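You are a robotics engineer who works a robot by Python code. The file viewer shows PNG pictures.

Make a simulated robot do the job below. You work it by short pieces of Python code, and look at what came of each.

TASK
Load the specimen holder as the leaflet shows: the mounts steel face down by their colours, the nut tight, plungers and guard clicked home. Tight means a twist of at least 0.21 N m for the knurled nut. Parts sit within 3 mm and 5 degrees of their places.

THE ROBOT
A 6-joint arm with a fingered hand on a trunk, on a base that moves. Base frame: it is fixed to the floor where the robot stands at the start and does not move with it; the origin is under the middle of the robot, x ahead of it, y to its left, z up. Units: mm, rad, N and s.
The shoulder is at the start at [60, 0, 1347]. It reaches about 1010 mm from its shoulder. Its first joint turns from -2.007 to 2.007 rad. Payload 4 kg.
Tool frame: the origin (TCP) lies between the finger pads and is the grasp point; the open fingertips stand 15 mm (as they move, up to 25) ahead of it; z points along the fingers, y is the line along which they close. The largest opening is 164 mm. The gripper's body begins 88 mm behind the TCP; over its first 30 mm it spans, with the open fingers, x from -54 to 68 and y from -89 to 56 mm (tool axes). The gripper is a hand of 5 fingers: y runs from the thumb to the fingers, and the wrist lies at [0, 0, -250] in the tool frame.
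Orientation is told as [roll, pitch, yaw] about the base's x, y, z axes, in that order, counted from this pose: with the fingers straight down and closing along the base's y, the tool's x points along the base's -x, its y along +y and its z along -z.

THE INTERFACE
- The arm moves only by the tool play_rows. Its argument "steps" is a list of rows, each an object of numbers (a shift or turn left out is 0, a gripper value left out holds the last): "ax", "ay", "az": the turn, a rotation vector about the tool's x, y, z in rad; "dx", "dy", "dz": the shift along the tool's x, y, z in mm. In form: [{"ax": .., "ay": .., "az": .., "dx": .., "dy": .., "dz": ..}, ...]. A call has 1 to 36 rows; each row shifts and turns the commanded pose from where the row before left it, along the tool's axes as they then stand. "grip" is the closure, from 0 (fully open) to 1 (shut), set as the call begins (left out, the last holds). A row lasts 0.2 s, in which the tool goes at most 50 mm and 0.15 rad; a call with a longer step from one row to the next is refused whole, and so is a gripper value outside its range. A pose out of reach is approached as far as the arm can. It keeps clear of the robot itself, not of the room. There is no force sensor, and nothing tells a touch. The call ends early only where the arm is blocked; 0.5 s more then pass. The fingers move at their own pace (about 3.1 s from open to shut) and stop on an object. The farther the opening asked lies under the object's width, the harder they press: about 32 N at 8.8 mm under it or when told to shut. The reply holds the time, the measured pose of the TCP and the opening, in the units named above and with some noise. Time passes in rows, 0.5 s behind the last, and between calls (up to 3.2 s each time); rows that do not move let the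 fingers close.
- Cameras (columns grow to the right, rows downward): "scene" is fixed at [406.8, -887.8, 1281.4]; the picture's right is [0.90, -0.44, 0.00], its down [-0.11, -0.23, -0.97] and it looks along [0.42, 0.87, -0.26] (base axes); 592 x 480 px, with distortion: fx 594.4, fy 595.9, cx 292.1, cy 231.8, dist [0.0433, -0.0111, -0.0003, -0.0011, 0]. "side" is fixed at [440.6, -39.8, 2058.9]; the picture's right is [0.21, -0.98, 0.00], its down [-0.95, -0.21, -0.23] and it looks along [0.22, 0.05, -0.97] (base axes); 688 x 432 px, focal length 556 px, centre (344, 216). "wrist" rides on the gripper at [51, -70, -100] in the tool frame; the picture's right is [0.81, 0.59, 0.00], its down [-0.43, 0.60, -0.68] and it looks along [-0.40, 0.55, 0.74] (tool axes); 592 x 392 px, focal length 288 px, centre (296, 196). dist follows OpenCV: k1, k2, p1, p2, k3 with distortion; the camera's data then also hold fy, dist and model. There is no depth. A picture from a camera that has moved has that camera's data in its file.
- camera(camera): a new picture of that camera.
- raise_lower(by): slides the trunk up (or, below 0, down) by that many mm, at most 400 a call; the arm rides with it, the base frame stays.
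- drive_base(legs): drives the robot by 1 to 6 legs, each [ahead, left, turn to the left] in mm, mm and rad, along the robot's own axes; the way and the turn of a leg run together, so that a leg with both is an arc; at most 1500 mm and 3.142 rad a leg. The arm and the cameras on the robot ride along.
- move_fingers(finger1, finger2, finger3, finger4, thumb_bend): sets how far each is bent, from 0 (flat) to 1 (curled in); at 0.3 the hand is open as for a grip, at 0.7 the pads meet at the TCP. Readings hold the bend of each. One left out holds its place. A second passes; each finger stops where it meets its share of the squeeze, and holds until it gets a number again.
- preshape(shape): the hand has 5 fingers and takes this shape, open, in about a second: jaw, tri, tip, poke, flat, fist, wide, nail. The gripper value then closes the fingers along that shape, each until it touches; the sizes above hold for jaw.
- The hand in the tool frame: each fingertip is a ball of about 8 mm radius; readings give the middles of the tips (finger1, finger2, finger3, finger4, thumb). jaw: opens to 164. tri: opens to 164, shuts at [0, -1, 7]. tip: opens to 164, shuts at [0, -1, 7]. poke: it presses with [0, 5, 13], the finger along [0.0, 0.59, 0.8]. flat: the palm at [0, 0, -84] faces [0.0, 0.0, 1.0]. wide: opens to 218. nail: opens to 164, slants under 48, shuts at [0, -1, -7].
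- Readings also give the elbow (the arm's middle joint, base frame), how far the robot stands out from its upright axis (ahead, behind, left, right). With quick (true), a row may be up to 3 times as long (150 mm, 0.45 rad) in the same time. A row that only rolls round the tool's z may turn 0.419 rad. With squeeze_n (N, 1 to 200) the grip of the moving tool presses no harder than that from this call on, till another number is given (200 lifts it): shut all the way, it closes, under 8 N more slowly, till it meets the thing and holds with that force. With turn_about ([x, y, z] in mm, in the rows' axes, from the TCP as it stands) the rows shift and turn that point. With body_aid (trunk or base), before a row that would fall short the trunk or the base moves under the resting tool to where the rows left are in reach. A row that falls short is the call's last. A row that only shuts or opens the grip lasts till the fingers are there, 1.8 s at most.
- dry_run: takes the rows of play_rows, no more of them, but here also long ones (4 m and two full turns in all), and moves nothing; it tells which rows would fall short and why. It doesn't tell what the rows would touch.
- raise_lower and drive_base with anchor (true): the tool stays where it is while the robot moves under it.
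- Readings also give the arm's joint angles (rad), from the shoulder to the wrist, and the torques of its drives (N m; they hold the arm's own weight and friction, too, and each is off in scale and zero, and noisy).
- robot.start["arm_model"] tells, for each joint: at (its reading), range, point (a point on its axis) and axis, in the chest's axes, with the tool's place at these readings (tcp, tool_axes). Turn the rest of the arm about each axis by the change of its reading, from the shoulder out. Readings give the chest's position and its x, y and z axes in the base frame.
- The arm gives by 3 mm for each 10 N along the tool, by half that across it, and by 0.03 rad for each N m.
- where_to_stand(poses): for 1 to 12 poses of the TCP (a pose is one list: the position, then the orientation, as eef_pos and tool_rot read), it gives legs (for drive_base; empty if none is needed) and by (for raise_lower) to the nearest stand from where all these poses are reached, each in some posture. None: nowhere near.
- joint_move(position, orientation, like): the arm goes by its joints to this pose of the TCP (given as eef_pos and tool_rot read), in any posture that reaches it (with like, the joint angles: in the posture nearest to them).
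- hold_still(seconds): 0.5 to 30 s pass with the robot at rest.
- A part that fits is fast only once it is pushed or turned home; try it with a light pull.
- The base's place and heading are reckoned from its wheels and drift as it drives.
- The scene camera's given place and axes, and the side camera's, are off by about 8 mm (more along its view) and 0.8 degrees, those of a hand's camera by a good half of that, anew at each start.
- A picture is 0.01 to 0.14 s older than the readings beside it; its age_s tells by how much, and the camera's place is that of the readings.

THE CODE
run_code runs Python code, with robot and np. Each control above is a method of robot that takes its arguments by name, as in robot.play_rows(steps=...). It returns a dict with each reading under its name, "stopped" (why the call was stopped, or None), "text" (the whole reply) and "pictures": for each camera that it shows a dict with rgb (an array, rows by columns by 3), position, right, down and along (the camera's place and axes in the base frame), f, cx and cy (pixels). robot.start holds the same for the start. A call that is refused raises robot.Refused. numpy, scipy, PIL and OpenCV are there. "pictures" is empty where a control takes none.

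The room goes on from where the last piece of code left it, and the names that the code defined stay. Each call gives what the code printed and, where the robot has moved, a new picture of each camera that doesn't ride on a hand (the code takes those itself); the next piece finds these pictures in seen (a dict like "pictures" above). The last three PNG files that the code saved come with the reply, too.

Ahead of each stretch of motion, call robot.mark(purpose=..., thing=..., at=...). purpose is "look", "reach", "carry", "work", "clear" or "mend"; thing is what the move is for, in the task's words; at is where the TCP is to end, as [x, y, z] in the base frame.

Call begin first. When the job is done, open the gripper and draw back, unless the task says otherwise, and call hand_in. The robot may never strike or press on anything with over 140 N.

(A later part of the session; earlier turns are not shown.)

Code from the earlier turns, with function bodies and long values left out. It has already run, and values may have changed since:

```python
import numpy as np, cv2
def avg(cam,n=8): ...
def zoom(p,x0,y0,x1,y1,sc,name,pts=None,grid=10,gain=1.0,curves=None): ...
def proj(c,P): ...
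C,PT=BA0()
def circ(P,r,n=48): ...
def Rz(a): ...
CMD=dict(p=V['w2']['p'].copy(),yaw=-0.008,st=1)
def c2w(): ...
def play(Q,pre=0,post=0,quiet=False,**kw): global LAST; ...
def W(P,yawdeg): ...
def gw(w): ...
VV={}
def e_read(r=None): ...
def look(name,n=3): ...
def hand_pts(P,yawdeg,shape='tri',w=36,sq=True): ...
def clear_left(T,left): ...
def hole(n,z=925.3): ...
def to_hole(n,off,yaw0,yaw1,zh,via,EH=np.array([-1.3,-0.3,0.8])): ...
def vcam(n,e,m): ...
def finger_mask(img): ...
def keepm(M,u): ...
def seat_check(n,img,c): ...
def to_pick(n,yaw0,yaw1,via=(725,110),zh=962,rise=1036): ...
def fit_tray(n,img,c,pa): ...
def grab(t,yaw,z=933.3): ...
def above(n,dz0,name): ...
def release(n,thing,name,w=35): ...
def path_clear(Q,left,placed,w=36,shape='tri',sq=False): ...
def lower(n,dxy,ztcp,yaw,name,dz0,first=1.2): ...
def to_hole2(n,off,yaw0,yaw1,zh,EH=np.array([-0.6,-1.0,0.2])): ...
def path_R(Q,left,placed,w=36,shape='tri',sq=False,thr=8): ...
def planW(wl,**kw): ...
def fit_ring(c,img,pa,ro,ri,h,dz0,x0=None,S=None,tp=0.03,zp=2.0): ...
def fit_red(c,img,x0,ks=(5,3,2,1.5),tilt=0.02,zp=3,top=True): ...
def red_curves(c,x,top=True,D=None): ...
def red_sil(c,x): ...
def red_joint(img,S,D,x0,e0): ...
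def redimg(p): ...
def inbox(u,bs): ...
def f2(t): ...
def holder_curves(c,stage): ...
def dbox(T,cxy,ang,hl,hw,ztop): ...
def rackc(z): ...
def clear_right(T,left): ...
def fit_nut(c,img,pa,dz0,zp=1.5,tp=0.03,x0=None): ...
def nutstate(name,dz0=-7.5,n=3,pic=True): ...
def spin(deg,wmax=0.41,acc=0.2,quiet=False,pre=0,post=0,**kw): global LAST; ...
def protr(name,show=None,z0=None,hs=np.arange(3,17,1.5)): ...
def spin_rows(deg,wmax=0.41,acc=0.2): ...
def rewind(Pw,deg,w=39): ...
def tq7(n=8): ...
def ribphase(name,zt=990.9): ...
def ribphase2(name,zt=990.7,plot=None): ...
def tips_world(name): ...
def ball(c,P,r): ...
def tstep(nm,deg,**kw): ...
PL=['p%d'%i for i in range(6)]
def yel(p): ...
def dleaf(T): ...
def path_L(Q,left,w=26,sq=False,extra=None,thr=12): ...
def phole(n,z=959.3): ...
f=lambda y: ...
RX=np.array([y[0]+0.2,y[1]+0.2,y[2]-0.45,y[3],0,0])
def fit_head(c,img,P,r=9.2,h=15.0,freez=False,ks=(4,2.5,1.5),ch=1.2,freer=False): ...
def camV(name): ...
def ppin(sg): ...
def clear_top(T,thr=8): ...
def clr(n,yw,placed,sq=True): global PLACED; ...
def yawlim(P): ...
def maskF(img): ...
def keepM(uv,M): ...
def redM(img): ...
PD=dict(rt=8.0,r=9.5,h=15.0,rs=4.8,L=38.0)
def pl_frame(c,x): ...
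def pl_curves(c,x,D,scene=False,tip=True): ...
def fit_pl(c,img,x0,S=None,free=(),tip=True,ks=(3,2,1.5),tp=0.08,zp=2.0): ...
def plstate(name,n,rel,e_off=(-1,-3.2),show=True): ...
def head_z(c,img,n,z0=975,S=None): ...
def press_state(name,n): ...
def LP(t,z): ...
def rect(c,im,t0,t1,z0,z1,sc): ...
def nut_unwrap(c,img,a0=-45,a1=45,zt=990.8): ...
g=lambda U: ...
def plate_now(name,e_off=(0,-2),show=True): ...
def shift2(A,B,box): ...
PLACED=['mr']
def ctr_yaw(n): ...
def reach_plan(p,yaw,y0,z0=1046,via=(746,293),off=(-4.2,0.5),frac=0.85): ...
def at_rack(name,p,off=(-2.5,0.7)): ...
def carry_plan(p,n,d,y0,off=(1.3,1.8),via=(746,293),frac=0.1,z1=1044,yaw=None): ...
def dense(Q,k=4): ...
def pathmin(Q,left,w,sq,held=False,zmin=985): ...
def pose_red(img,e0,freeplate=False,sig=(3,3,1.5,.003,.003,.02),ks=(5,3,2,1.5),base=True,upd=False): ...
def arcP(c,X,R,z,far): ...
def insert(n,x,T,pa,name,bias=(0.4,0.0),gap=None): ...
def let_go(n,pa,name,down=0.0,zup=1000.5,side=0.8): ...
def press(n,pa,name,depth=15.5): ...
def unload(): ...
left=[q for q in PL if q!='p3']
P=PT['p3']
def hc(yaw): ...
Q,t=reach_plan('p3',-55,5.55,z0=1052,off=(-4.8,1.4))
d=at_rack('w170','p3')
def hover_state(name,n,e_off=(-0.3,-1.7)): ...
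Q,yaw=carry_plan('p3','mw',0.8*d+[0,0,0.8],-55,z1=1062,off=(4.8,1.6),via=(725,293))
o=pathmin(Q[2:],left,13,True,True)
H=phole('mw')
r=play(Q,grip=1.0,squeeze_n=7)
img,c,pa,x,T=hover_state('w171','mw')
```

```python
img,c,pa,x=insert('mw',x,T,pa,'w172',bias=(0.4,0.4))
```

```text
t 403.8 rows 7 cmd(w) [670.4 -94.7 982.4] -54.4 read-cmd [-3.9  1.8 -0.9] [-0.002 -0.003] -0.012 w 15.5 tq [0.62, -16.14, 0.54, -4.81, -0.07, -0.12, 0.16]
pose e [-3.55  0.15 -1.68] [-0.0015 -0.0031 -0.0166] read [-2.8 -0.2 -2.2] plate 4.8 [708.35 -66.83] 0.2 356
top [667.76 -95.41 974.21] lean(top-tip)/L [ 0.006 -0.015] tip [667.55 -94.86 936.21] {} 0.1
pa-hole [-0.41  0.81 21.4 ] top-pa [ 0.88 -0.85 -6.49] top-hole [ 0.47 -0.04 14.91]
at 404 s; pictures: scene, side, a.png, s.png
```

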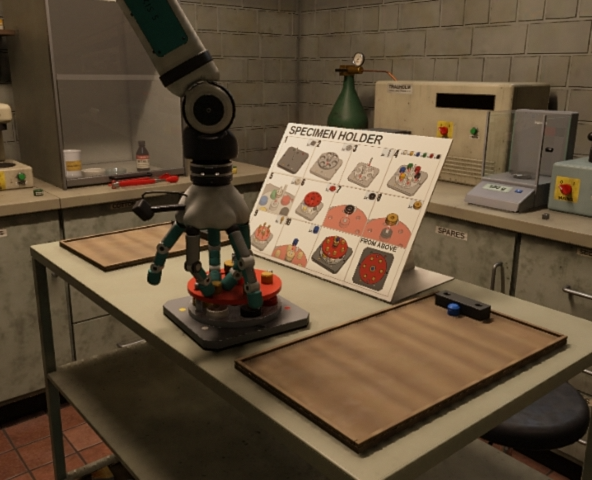

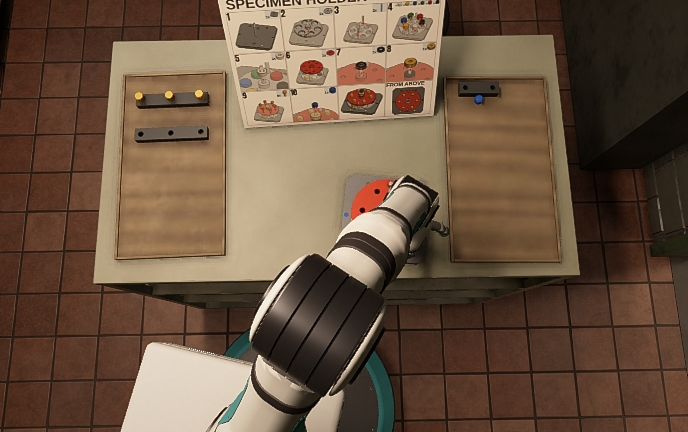

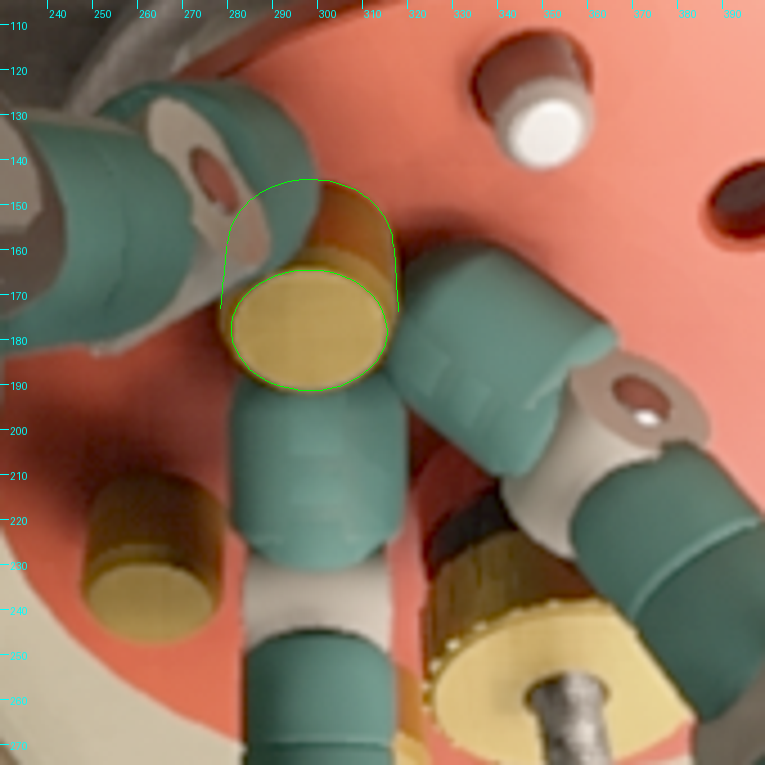

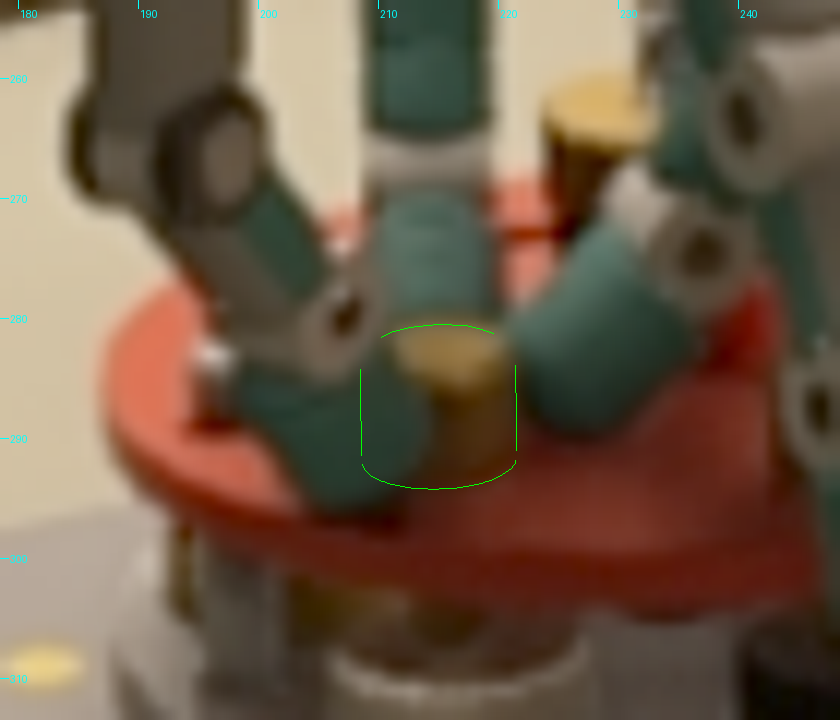

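```python
img,c,pa,y=let_go('mw',pa,'w173',zup=1001.0)
H=phole('mw'); assert abs(y[2]-H[2]-14.9)<1.3 and np.linalg.norm((pa-H)[:2])<4
img,c,pa=press('mw',pa,'w174',depth=16)
```

```text
t 406.1 rows 5 cmd(w) [ 670.7  -95.2 1002.7] -54.4 read-cmd [-3.   2.8 -1.5] [-0.002 -0.003] -0.012 w 23.2 tq [0.81, -15.73, 0.63, -5.41, -0.12, 0.0, 0.14]
pose e [-1.95  1.   -1.82] [ 0.0009 -0.0025 -0.0156] read [-1.6  0.6 -2.8] plate 4.8 [708.35 -66.83] 0.2 420
mw top-hole [ 0.   -0.52 15.08] 0.15
pa-hole [ 1.42  1.14 41.56]
mr top-hole [ 0.   -0.35 15.38] 0.43
mk top-hole [ 1.000e-02 -1.900e-01  1.495e+01] 0.16
t 408.0 rows 7 cmd(w) [669.4 -96.  983.2] -54.4 read-cmd [-2.8  3.3 13.8] [ 0.006 -0.009] -0.011 w 0.1 tq [2.07, 0.08, 0.47, 2.58, -0.59, -0.1, 0.17]
[[107.8, -35.4, -7.4], [5.6, 2.5, 9.9], [-5.8, 4.7, 7.3], [-107.8, -35.6, -6.5], [-0.2, -7.7, 8.4]]
pose e [-0.98  1.2  12.77] [ 0.0015 -0.0109 -0.0158] read [-1.4  1.1 12.5] plate 4.8 [708.35 -66.83] 0.23 428
pa-hole [ 1.17  0.55 36.7 ]
at 408 s; pictures: scene, side, a.png, s.png
```

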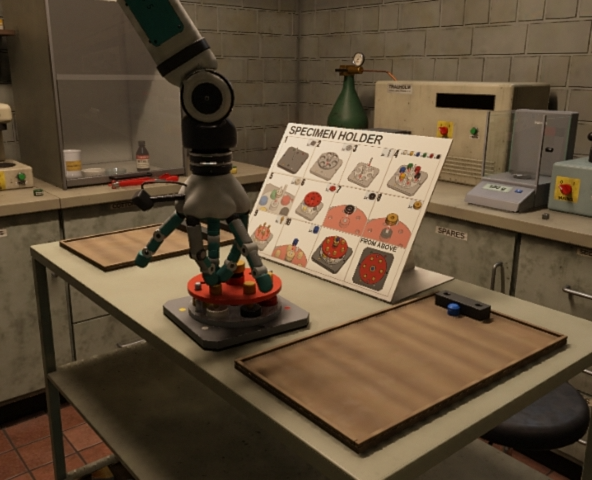

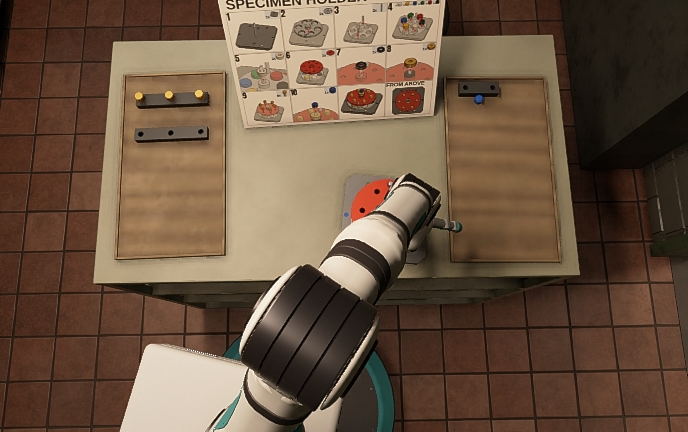

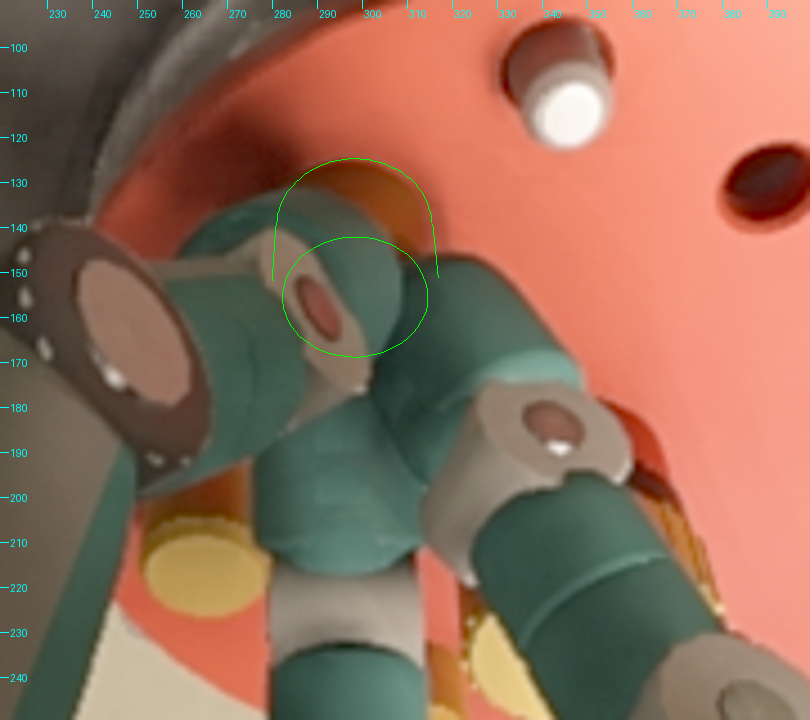

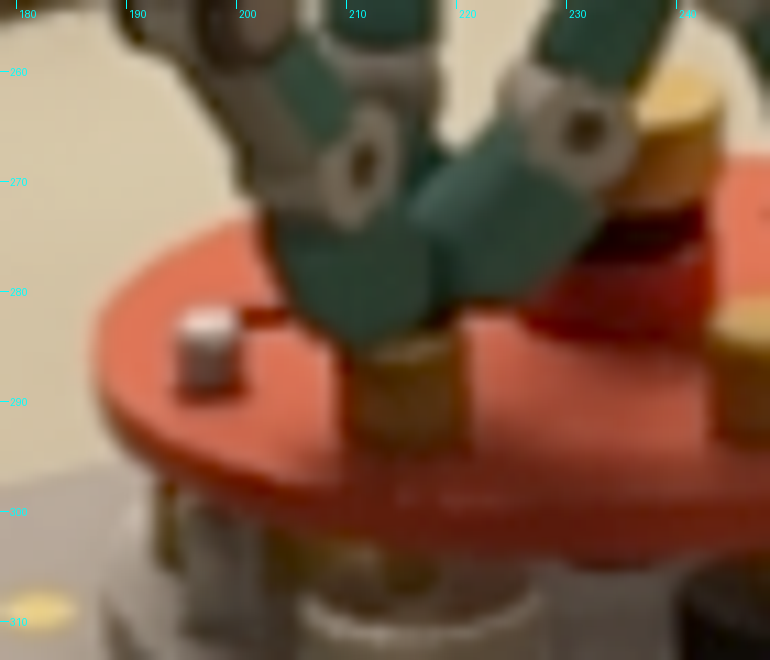

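```python
PLACED.append('mw'); r=unload()
def scan(p,yaws):
    P=PT[p]; left=[q for q in PL if q!=p]
    for yw in yaws:
        T=hand_pts([P[0],P[1],953],yw,'tri',30,True); a=clear_left(T,left); T2=hand_pts([P[0],P[1],1005],yw,'tri',30,True)
        print(p,yw,round(float(a[0]),1),a[1],'leaf',dleaf(T).round(),dleaf(T2).round())
scan('p0',range(-135,-75,10))
left=[q for q in PL if q!='p0']
Q,t=reach_plan('p0',-114,-54.4,z0=1052,off=(-6.0,0.2),via=(735,300)); o=pathmin(np.r_[[np.r_[CMD['p'],CMD['yaw']]],Q],left,28,False); print(len(Q))
```

```text
p0 -135 5.2 rackA leaf 158.0 158.0
p0 -125 5.2 rackA leaf 158.0 158.0
p0 -115 5.2 rackA leaf 159.0 159.0
p0 -105 5.2 rackA leaf 141.0 150.0
p0 -95 5.2 rackA leaf 124.0 131.0
p0 -85 5.9 rackA leaf 110.0 115.0
{'mk': (13.3, (669, -96, 1002)), 'mw': (9.8, (669, -96, 1002)), 'post': (13.6, (669, -96, 1002)), 'nut': (3.6, (669, -96, 1002)), 'rackA': (6.8, (844, 510, 955))}
21
at 409 s; pictures: scene, side
```

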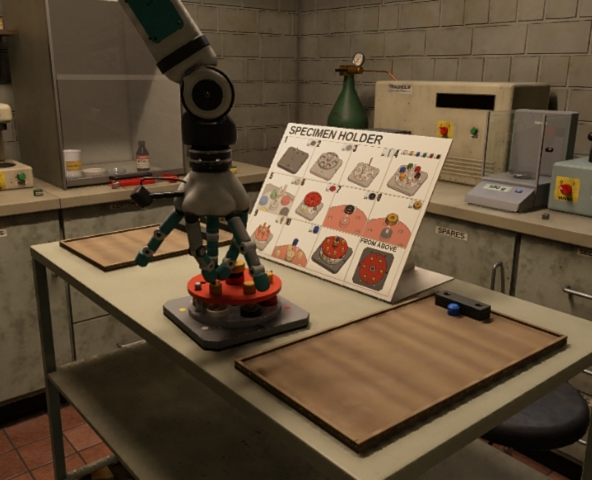

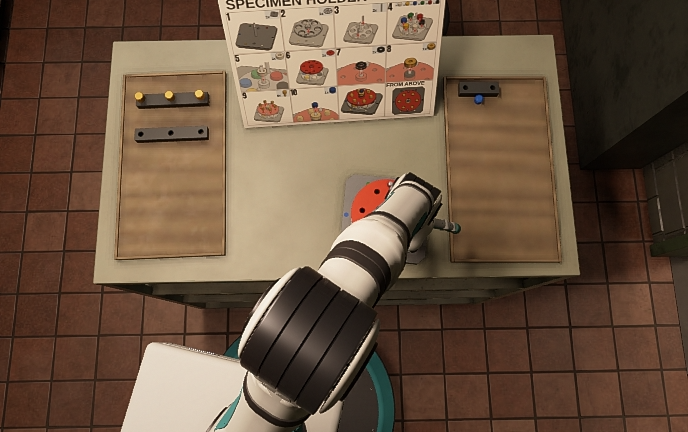

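```python
Q,t=reach_plan('p0',-114,-54.4,z0=1052,off=(-5.8,1.6),via=(735,300))
robot.mark(purpose='reach',thing='brass plunger',at=[float(t[0]),float(t[1]),953.])
r=play(Q,grip=gw(29))
d=at_rack('w175','p0',off=(-3.2,1.6))
```

```text
t 416.7 rows 21 cmd(w) [844.3 511.7 954.6] -114.0 read-cmd [-0.5  0.7 -0.6] [ 0.003 -0.003] -0.006 w 29.6 tq [0.57, -28.92, 0.43, -8.71, -0.04, -0.06, 0.16]
[846.21 511.7  945.1    9.64] 0.14 pa [845.16 511.89 952.67] rel [ 1.04 -0.19 -7.57] needed shift [1.21 0.18 0.13]
at 417 s; pictures: scene, side, a.png
```

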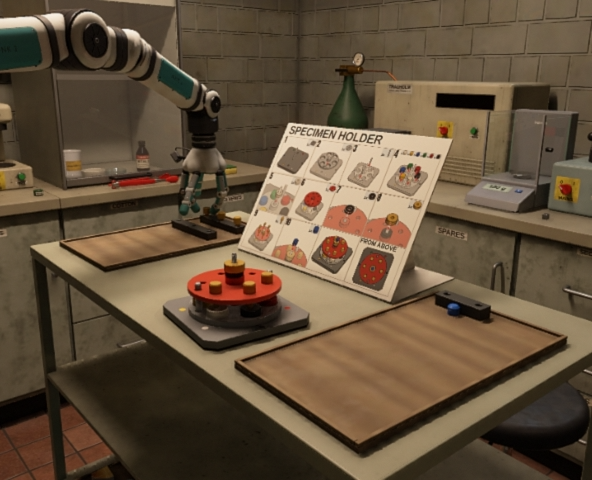

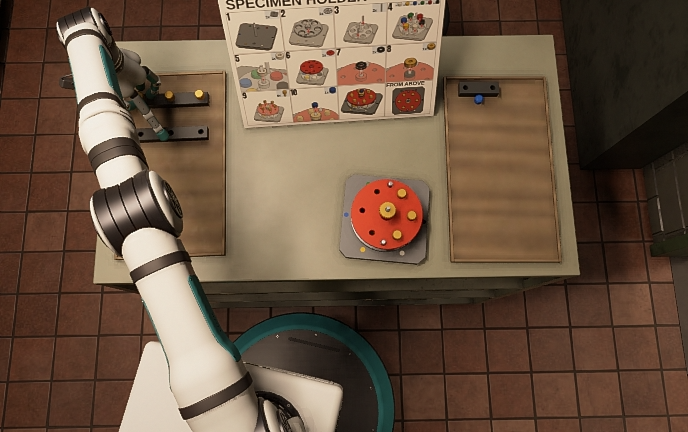

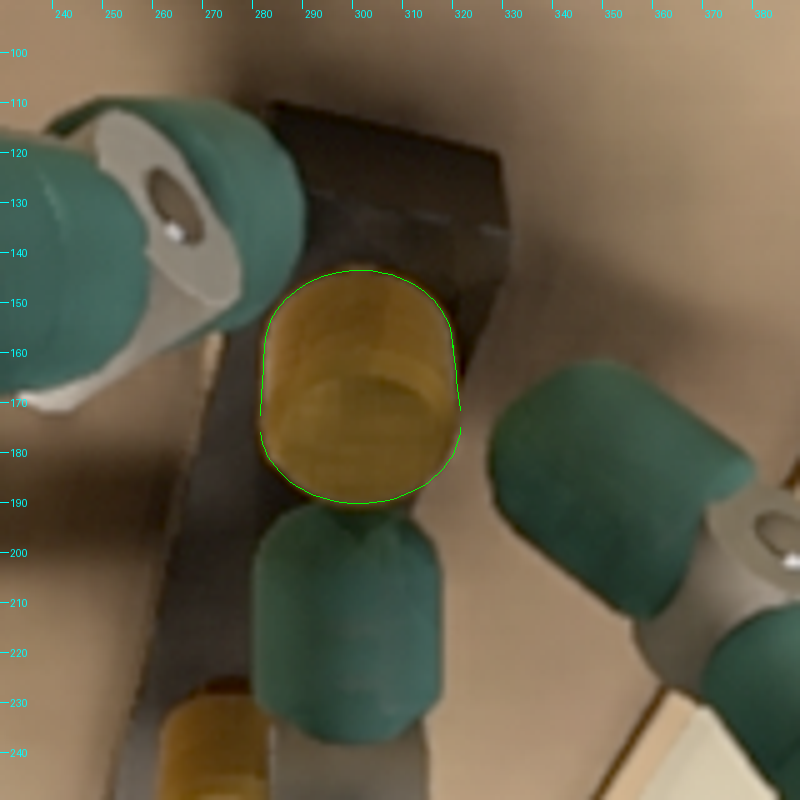

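```python
Q,yaw=carry_plan('p0','my',0.8*d+[0,0,0.8],-114,z1=1050,off=(3.5,0.8),via=(745,320)); o=pathmin(Q[2:],left,13,True,True); print(len(Q),yaw)
assert min(v[0] for v in o.values())>3
H=phole('my'); robot.mark(purpose='carry',thing='brass plunger',at=[float(H[0]),float(H[1]),983.])
r=play(Q,grip=1.0,squeeze_n=7); PL.remove('p0'); print(r['fingertips'])
img,c,pa,x,T=hover_state('w176','my')
```

```text
{'rackA': (7.7, (845, 512, 956)), 'plate': (6.2, (667, -44, 1012)), 'nut': (9.5, (667, -44, 1012)), 'post': (13.6, (667, -44, 1012))}
23 -114.39710190360672
t 422.4 rows 23 cmd(w) [ 666.8  -44.4 1011.5] -114.4 read-cmd [-5.1  3.6  0.3] [ 0.003 -0.007] -0.008 w 15.4 tq [0.02, -13.92, 0.53, -5.83, -0.16, -0.03, 0.22]
[[92.8, -30.3, 2.9], [9.3, 13.1, 7.0], [-9.4, 13.0, 6.7], [-93.4, -30.0, 2.5], [-0.2, -14.6, 6.3]]
pose e [-4.15  1.18 -0.1 ] [-0.0091 -0.0012 -0.0154] read [-4.   1.4 -1. ] plate 4.8 [708.35 -66.83] 0.24 355
pose e [-4.23  0.52  0.47] [-0.0011 -0.0012 -0.0166] read [-4.2  1.2 -0.1] plate 4.92 [708.81 -67.42] 0.19 357
pose e [-4.25  1.2  -0.15] [-0.0094 -0.0022 -0.0152] read [-4.2  0.5  0.5] plate 4.8 [708.35 -66.83] 0.23 361
top [ 662.16  -42.75 1004.57] lean(top-tip)/L [-0.024 -0.015] tip [663.09 -42.17 966.58] {} 0.13
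pa [ 662.52  -43.18 1011.35] top-pa [-0.36  0.43 -6.79] tip-hole [-0.02  3.38  7.28] top-hole [-0.95  2.8  45.27]
mr top-hole [1.00e-02 1.00e-02 1.49e+01] 0.86
mk top-hole [-0.02 -0.01  9.47] 0.35
mw top-hole [-7.000e-02 -1.000e-02  1.514e+01] 0.2
at 422 s; pictures: scene, side, a.png, s.png, b.png
```

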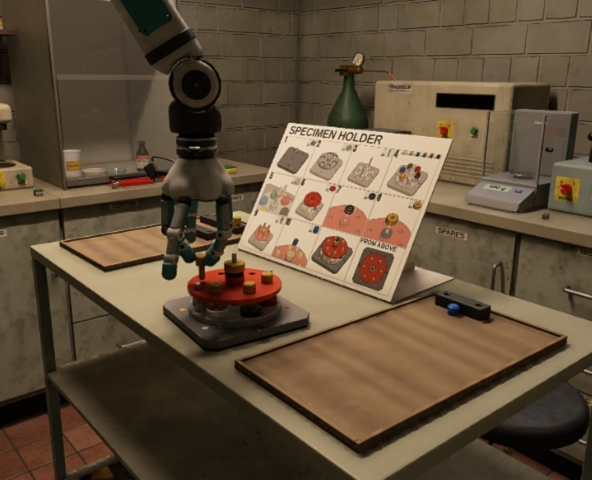

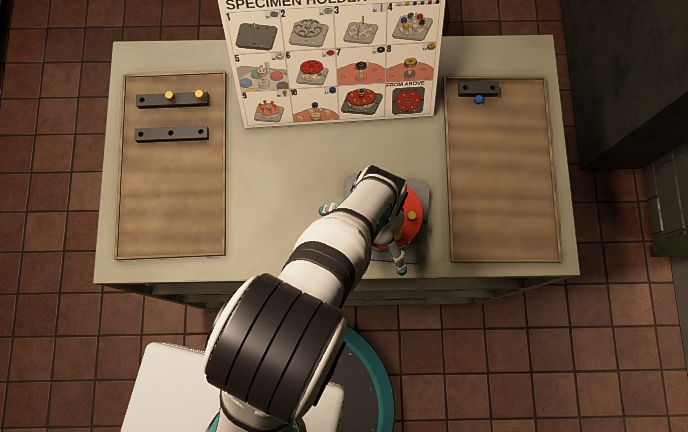

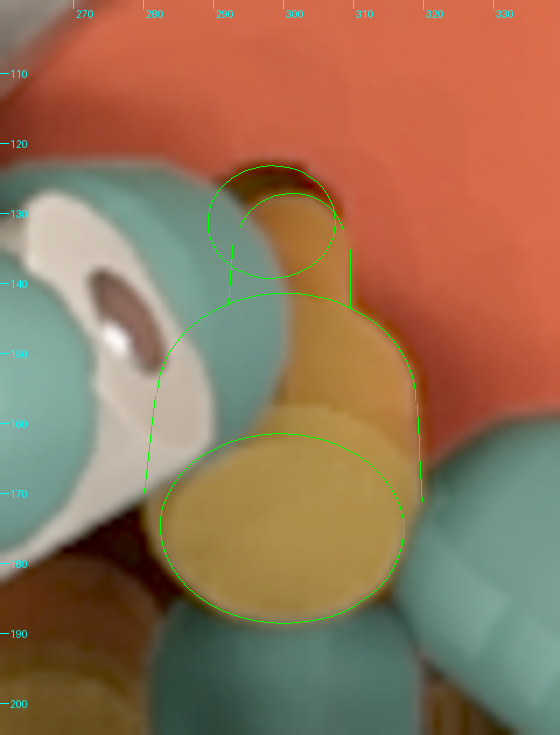

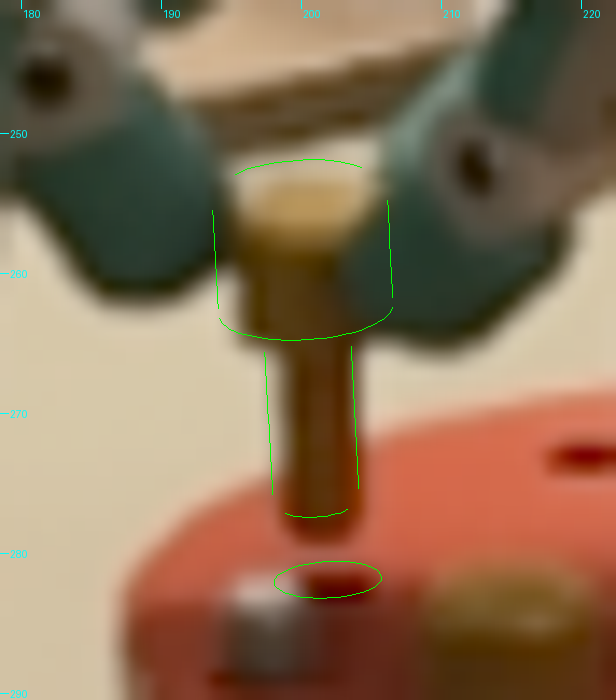

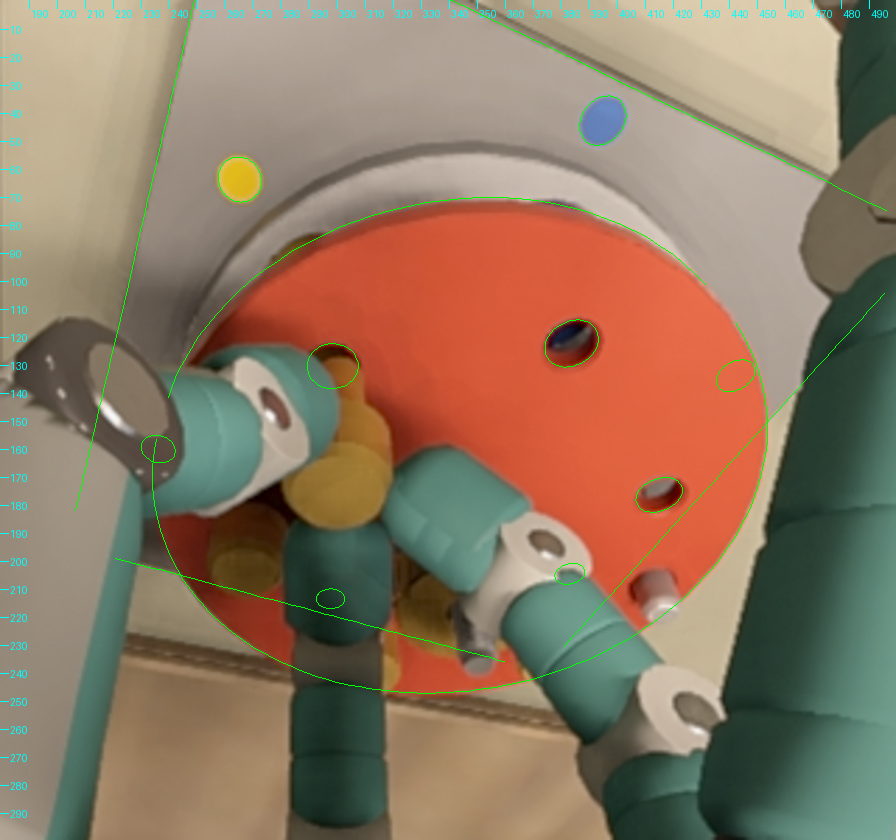

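```python
e=VV['w176']['e'].copy(); e[3:5]=[-0.002,-0.002]
e,c,pa,cv=pose_red(img,e,freeplate=True,ks=(2,1.5),upd=True); VV['w176']['e']=e; H=phole('my')
S=avg('scene',20)
x0=x.copy(); x0[:3]=c['t']+(x[:3]-c['t'])*(x[2]-2.2-c['t'][2])/(x[2]-c['t'][2]); x0[3:]=0
x,T,cw,cs=fit_pl(c,img,x0,S,zp=3); print('top-pa',(x[:3]-pa).round(2),'tip-hole',(T-H).round(2),'top-hole',(x[:3]-H).round(2))
u=proj(C['scene'],H[None])[0].astype(int)
zoom(img,260,100,340,205,7,'a.png',curves=cw+[proj(c,circ(H,5.4))],gain=1.3); zoom(S,u[0]-22,u[1]-40,u[0]+22,u[1]+10,14,'s.png',gain=1.6,curves=cs+[proj(C['scene'],circ(H,5.9))])
zoom(img,260,100,340,205,7,'b.png',gain=1.0); head_z(c,img,'mw',z0=974.2)
```

```text
pose e [-4.28  0.57  0.39] [-0.0018 -0.0018 -0.0163] read [-4.2  1.2 -0.1] plate 4.93 [708.77 -67.38] 0.19 358
top [ 663.43  -45.03 1002.74] lean(top-tip)/L [-0.004 -0.042] tip [663.58 -43.42 964.77] {} 0.2
top-pa [ 0.93 -1.22 -9.16] tip-hole [0.09 2.78 5.47] top-hole [-0.06  1.16 43.44]
mw top-hole [-0.65 -0.   14.93] 0.19
at 422 s; pictures: a.png, s.png, b.png
```

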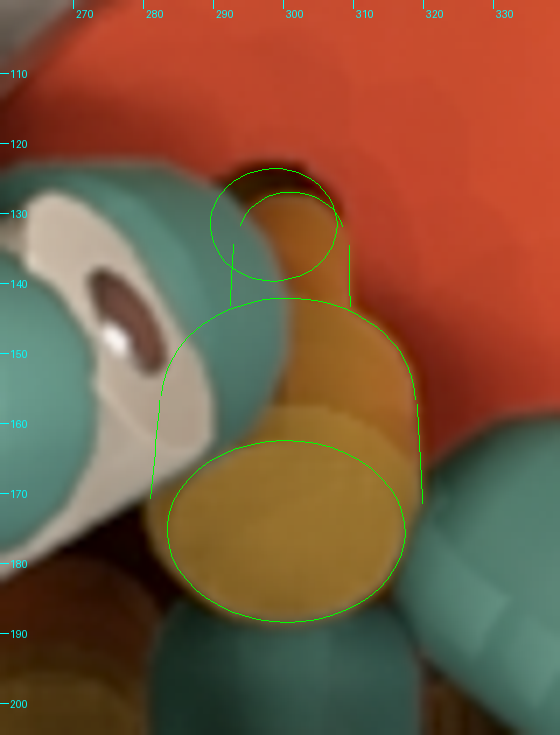

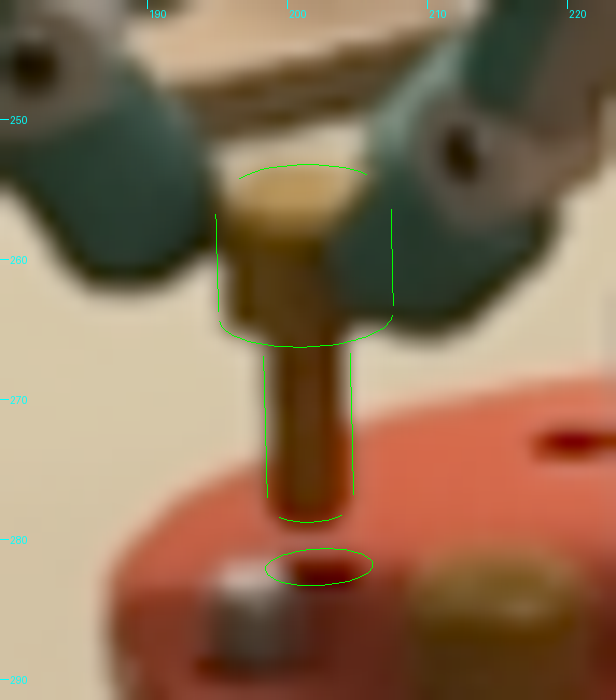

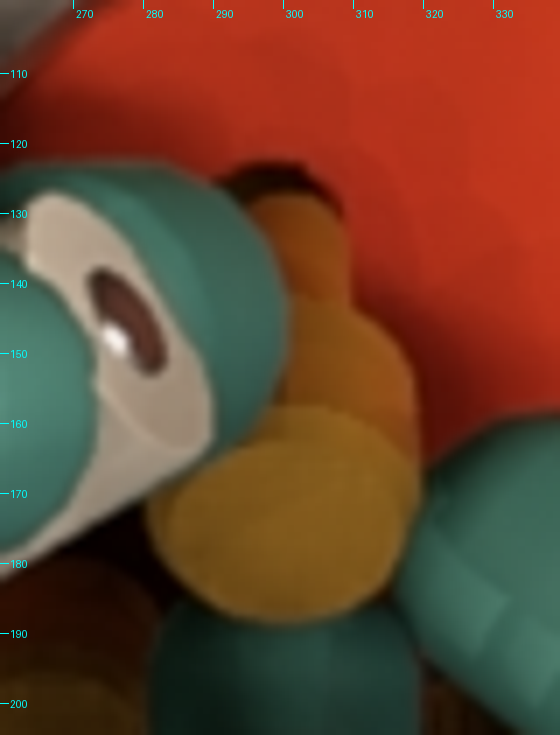

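```python
RX[:2]=[708.35,-66.83]; RX[3]=np.radians(4.83); H=phole('my')
e,c,pa,cv=pose_red(img,e,ks=(2,1.5)); VV['w176']['e']=e
T=H+[0.45,2.3,5.0]; x=np.r_[H+[0.2,1.3,43.0],0,0]
img,c,pa,x=insert('my',x,T,pa,'w177',bias=(0.2,0.3))
```

```text
pose e [-4.26  1.2  -0.16] [-0.0095 -0.0023 -0.0151] read [-4.3  0.6  0.4] plate 4.83 [708.35 -66.83] 0.23 361
t 424.3 rows 7 cmd(w) [666.6 -45.9 984.8] -114.4 read-cmd [-3.7  2.6 -0.9] [ 0.003 -0.007] -0.008 w 15.3 tq [0.15, -15.84, 0.59, -5.89, 0.03, -0.48, 0.12]
pose e [-2.96  1.03 -0.93] [-0.0087  0.0004 -0.0146] read [-2.6  0.6 -2.2] plate 4.83 [708.35 -66.83] 0.26 291
top [664.3  -45.94 975.13] lean(top-tip)/L [ 0.026 -0.027] tip [663.33 -44.92 937.16] {} 0.13
pa-hole [ 0.59  0.72 24.57] top-pa [ 0.61 -1.1  -8.74] top-hole [ 1.2  -0.38 15.83]
at 424 s; pictures: scene, side, a.png, s.png
```

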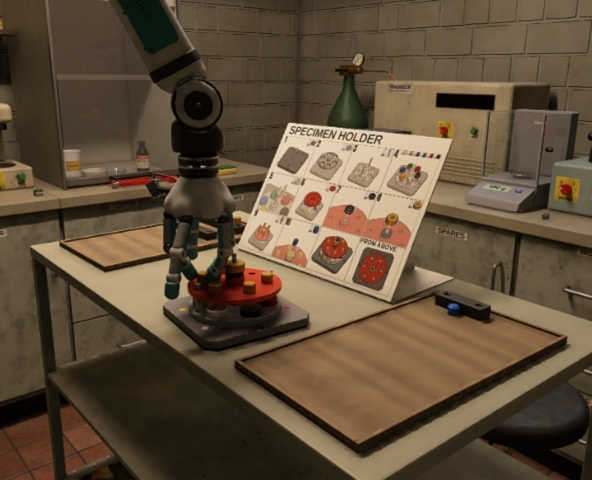

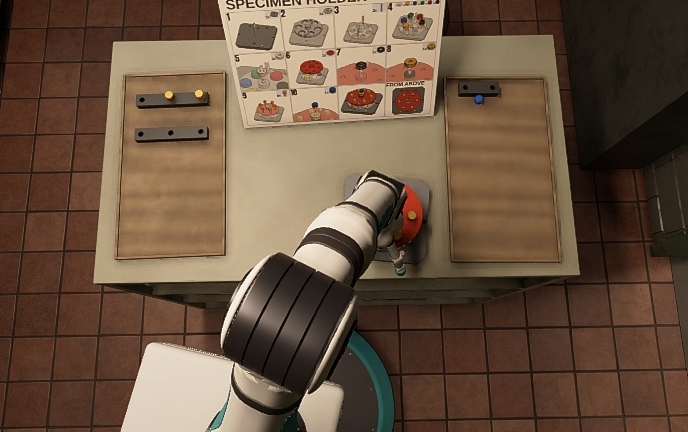

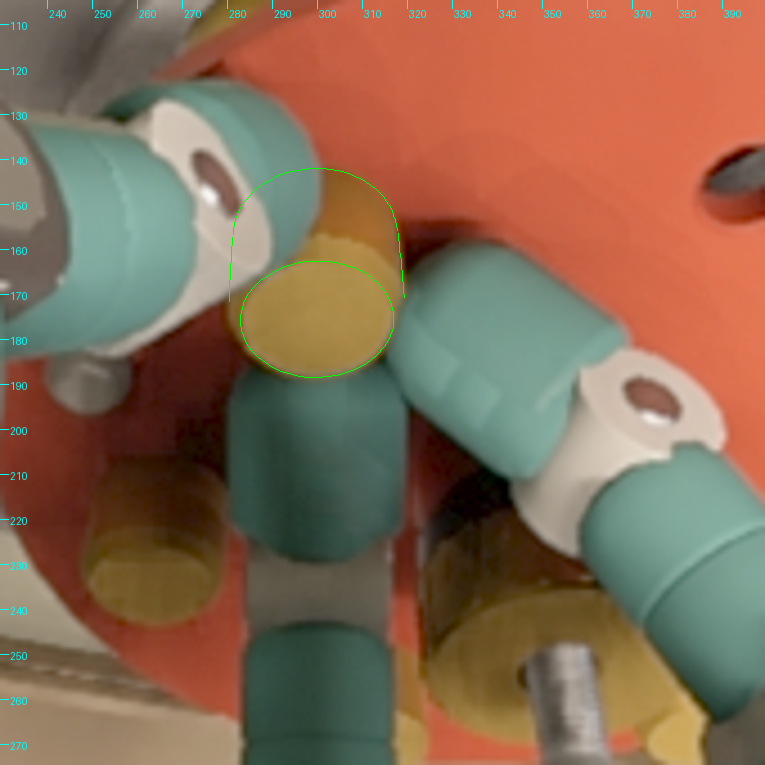

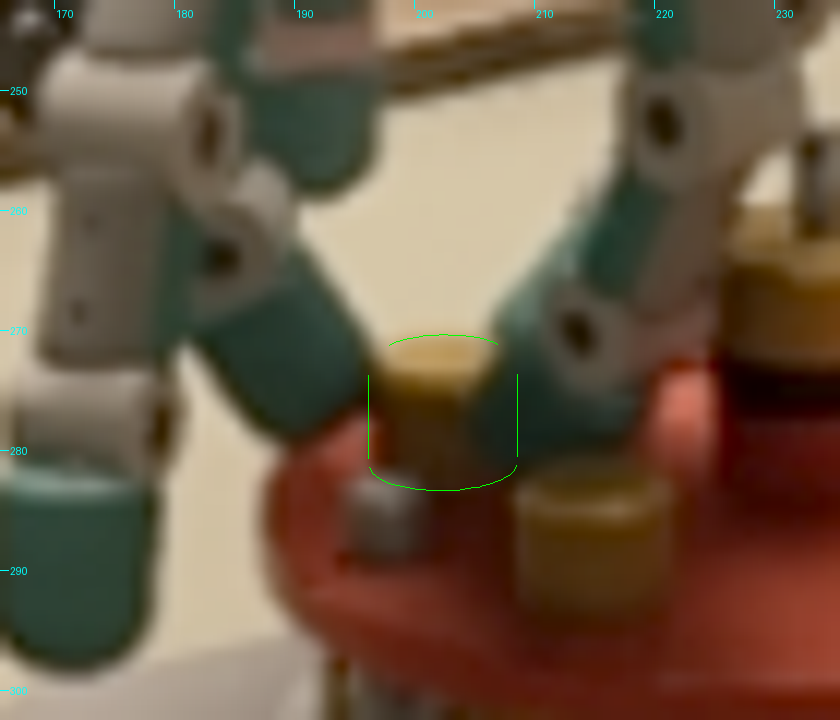

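```python
img,c,pa,y=let_go('my',pa,'w178',zup=1001.0)
H=phole('my'); assert abs(y[2]-H[2]-14.9)<1.6 and np.linalg.norm((pa-H)[:2])<4
img,c,pa=press('my',pa,'w179',depth=16)
```

```text
t 426.5 rows 5 cmd(w) [ 666.2  -46.3 1001.9] -114.4 read-cmd [-4.5  2.9 -1.3] [ 0.005 -0.007] -0.008 w 23.8 tq [0.35, -13.86, 0.59, -5.55, -0.11, -0.03, 0.21]
pose e [-2.43  0.59 -1.13] [-0.0096 -0.0014 -0.0153] read [-3.1  0.7 -2.6] plate 4.83 [708.35 -66.83] 0.19 326
my top-hole [ 0.61  0.03 14.9 ] 0.17
pa-hole [ 0.71 -0.16 41.49]
mr top-hole [ 0.34  0.02 14.93] 0.16
mk top-hole [ 0.85  0.   14.42] 0.4
mw top-hole [-0.18 -0.02 15.33] 0.12
t 429.0 rows 7 cmd(w) [665.7 -46.  982.5] -114.4 read-cmd [-2.7  1.8 15. ] [ 0.018 -0.007] -0.007 w 0.0 tq [0.21, 0.14, 0.42, 2.49, 0.18, -0.1, 0.13]
[[94.5, -30.3, 4.2], [4.9, 3.1, 9.4], [-6.5, 3.3, 7.9], [-95.4, -31.0, 3.6], [0.0, -4.9, 5.5]]
pose e [-1.5  -0.12 14.3 ] [-0.0124 -0.0141 -0.0148] read [-1.3 -0.4 13.7] plate 4.83 [708.35 -66.83] 0.23 301
pa-hole [ 1.14 -0.59 37.53]
at 429 s; pictures: scene, side, a.png, s.png
```

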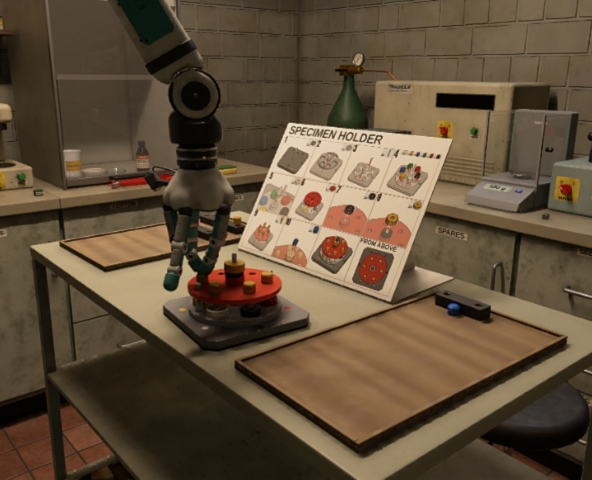

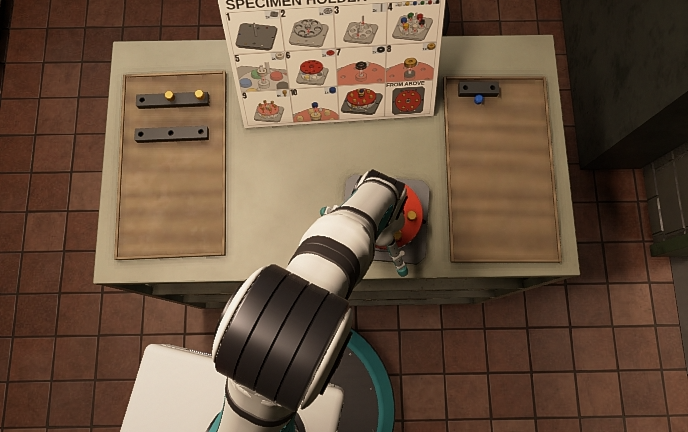

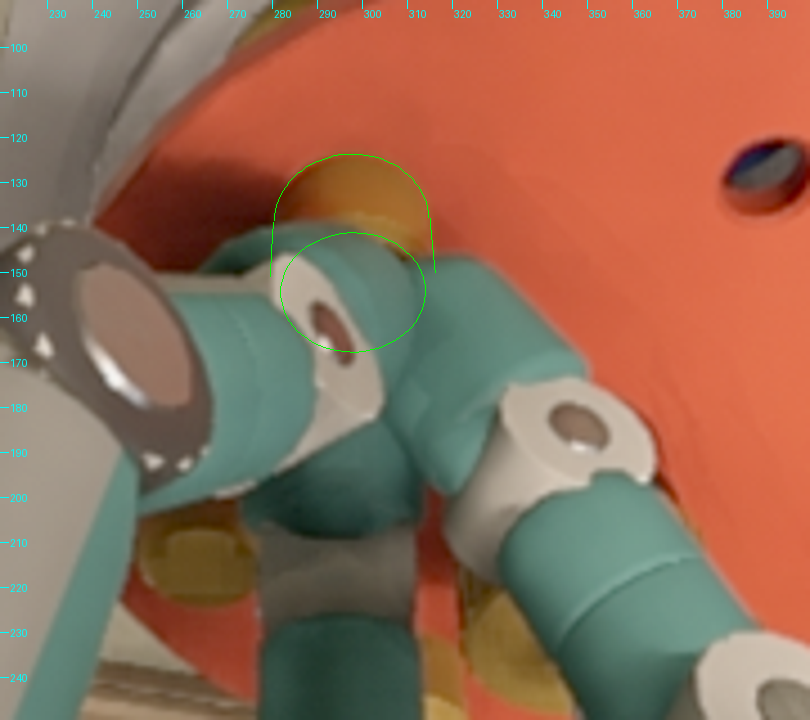

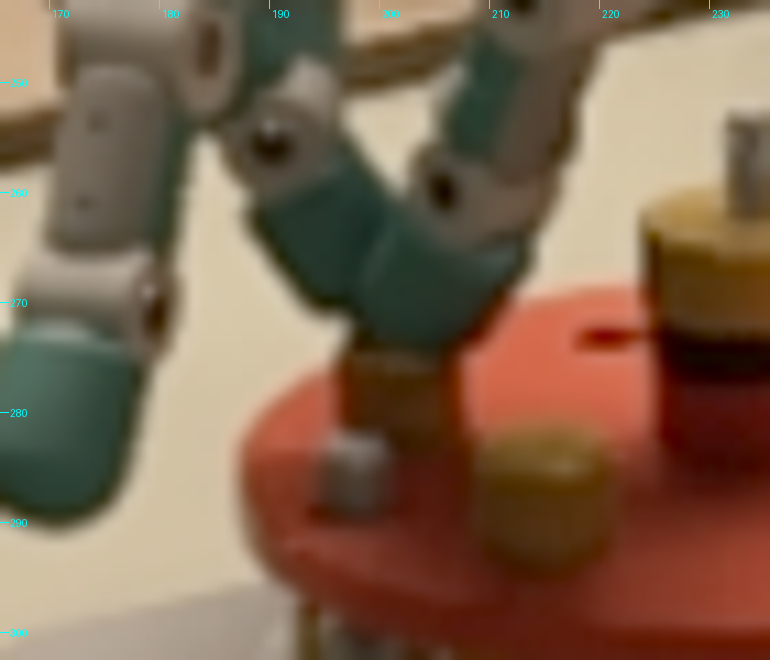

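```python
PLACED.append('my'); r=unload()
scan('p1',range(-185,-125,10))
left=[q for q in PL if q!='p1']
Q,t=reach_plan('p1',-170,-114.4,z0=1046,off=(-4.6,1.8),via=(745,300)); o=pathmin(np.r_[[np.r_[CMD['p'],CMD['yaw']]],Q],left,28,False); print(len(Q))
```

```text
p1 -185 5.2 rackA leaf 95.0 95.0
p1 -175 5.2 rackA leaf 98.0 98.0
p1 -165 5.2 rackA leaf 102.0 102.0
p1 -155 5.2 rackA leaf 100.0 102.0
p1 -145 5.2 rackA leaf 96.0 97.0
p1 -135 5.2 rackA leaf 94.0 94.0
{'my': (9.0, (666, -46, 1002)), 'post': (13.0, (666, -46, 1002)), 'nut': (2.6, (666, -46, 1002)), 'rackA': (6.8, (863, 449, 955))}
19
at 430 s; pictures: scene, side
```

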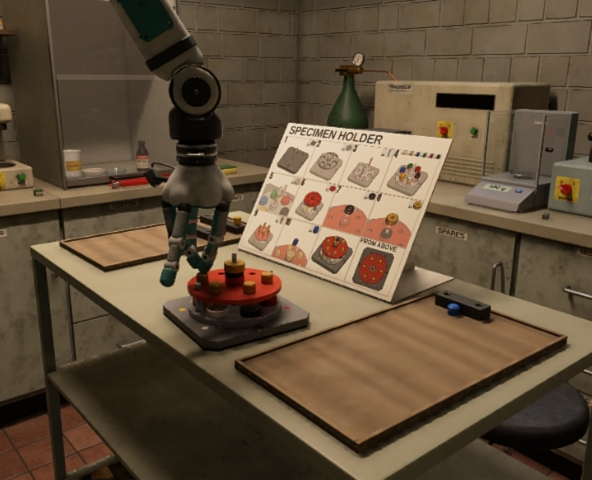

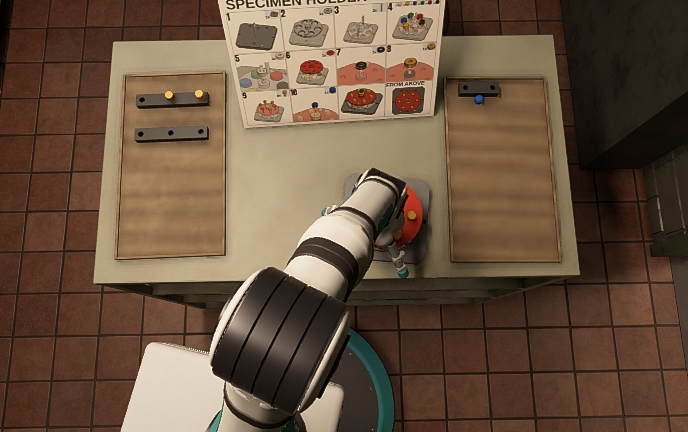

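```python
Q,t=reach_plan('p1',-174,-114.4,z0=1046,off=(-4.4,1.8),via=(745,300)); o=pathmin(np.r_[[np.r_[CMD['p'],CMD['yaw']]],Q],left,28,False)
assert min(v[0] for v in o.values())>2
robot.mark(purpose='reach',thing='brass plunger',at=[float(t[0]),float(t[1]),953.])
r=play(Q,grip=gw(29))
d=at_rack('w180','p1',off=(-3.0,1.8))
```

```text
{'my': (9.0, (666, -46, 1002)), 'post': (13.0, (666, -46, 1002)), 'nut': (2.6, (666, -46, 1002)), 'rackA': (6.8, (863, 449, 955))}
t 434.3 rows 19 cmd(w) [862.9 449.1 954.6] -174.0 read-cmd [ 1.9  1.1 -0.3] [0.004 0.003] -0.012 w 28.5 tq [0.33, -28.62, 0.44, -8.04, -0.08, -0.26, 0.16]
[864.6 449.3 945.1   9.5] 0.15 pa [866.15 449.71 952.99] rel [-1.55 -0.41 -7.89] needed shift [-1.15 -0.37 -0.19]
at 434 s; pictures: scene, side, a.png
```

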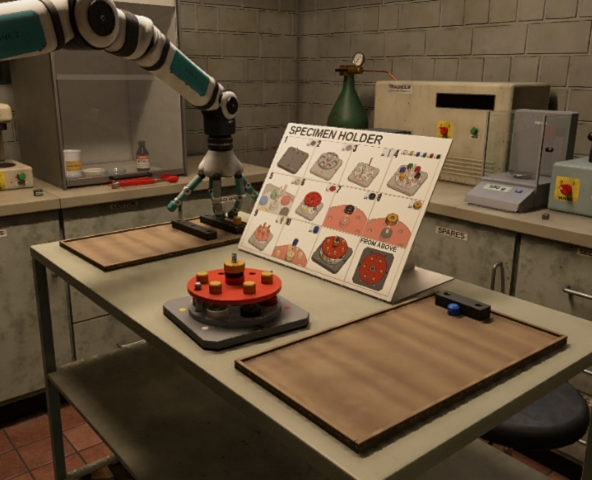

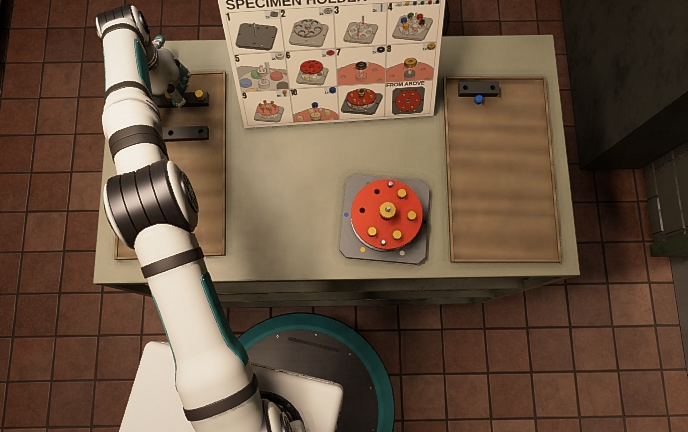

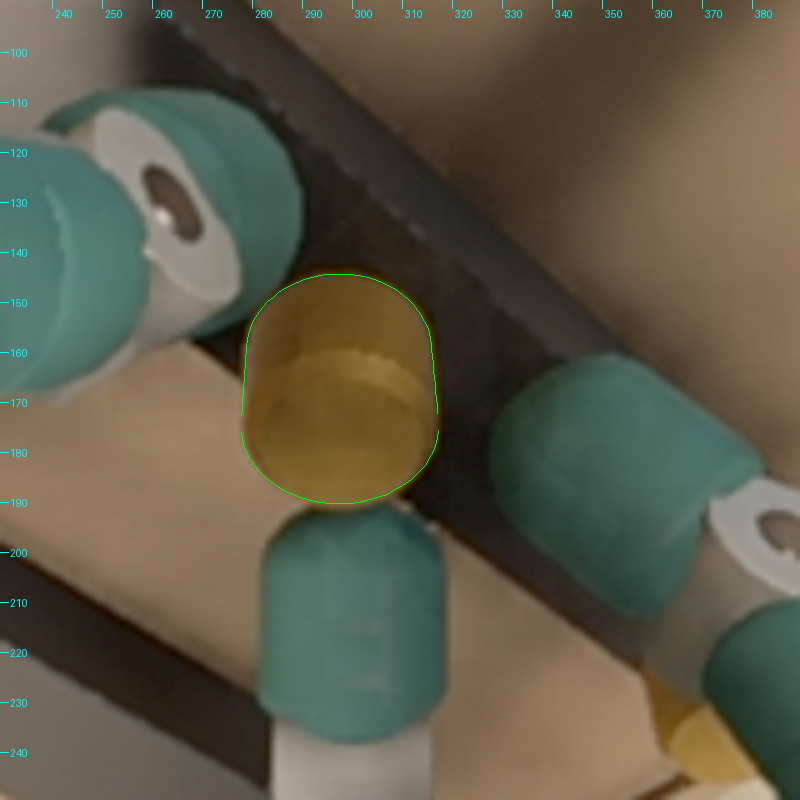

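```python
Q,yaw=carry_plan('p1','mb',0.8*d+[0,0,0.5],-174,z1=1046,off=(3.0,0.3),via=(745,310)); o=pathmin(Q[2:],left,13,True,True); print(len(Q),yaw)
assert min(v[0] for v in o.values())>3
H=phole('mb'); robot.mark(purpose='carry',thing='brass plunger',at=[float(H[0]),float(H[1]),983.])
r=play(Q,grip=1.0,squeeze_n=7); PL.remove('p1'); print(r['fingertips'])
img,c,pa,x,T=hover_state('w181','mb')
```

```text
{'rackA': (7.1, (862, 449, 955)), 'plate': (6.2, (708, -17, 1012)), 'nut': (11.2, (708, -17, 1012))}
21 -174.37
t 439.8 rows 21 cmd(w) [ 707.5  -16.7 1011.5] -174.4 read-cmd [-5.6  2.3 -0.8] [0.002 0.001] -0.013 w 15.2 tq [0.4, -15.84, 0.68, -6.25, -0.17, -0.19, 0.23]
[[88.9, -29.1, 5.4], [8.7, 11.3, 7.2], [-9.6, 13.4, 7.0], [-88.9, -29.4, 5.7], [-0.1, -14.7, 6.0]]
pose e [-4.95  0.21 -2.06] [-0.0139 -0.0069 -0.011 ] read [-4.5  0.1 -2.1] plate 4.83 [708.35 -66.83] 0.37 226
pose e [-4.96 -0.78 -0.7 ] [-0.0014 -0.0068 -0.0141] read [-5.   0.2 -2.1] plate 4.51 [708.09 -67.66] 0.21 227
pose e [-4.69  0.08 -1.87] [-0.0118 -0.0061 -0.0136] read [-5.  -0.8 -0.7] plate 4.83 [708.35 -66.83] 0.27 229
top [ 702.07  -16.42 1002.62] lean(top-tip)/L [-0.033  0.039] tip [703.32 -17.88 964.67] {} 0.13
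pa [ 702.85  -16.59 1009.63] top-pa [-0.77  0.17 -7.01] tip-hole [-0.82 -0.88  5.37] top-hole [-2.07  0.59 43.32]
mr top-hole [ 0.14  0.03 14.57] 0.11
mk top-hole [-1.31  0.   19.61] 0.27
mw top-hole [-2.000e-02  1.000e-02  1.472e+01] 0.23
my top-hole [-0.03  0.02 14.57] 0.16
at 440 s; pictures: scene, side, a.png, s.png, b.png
```

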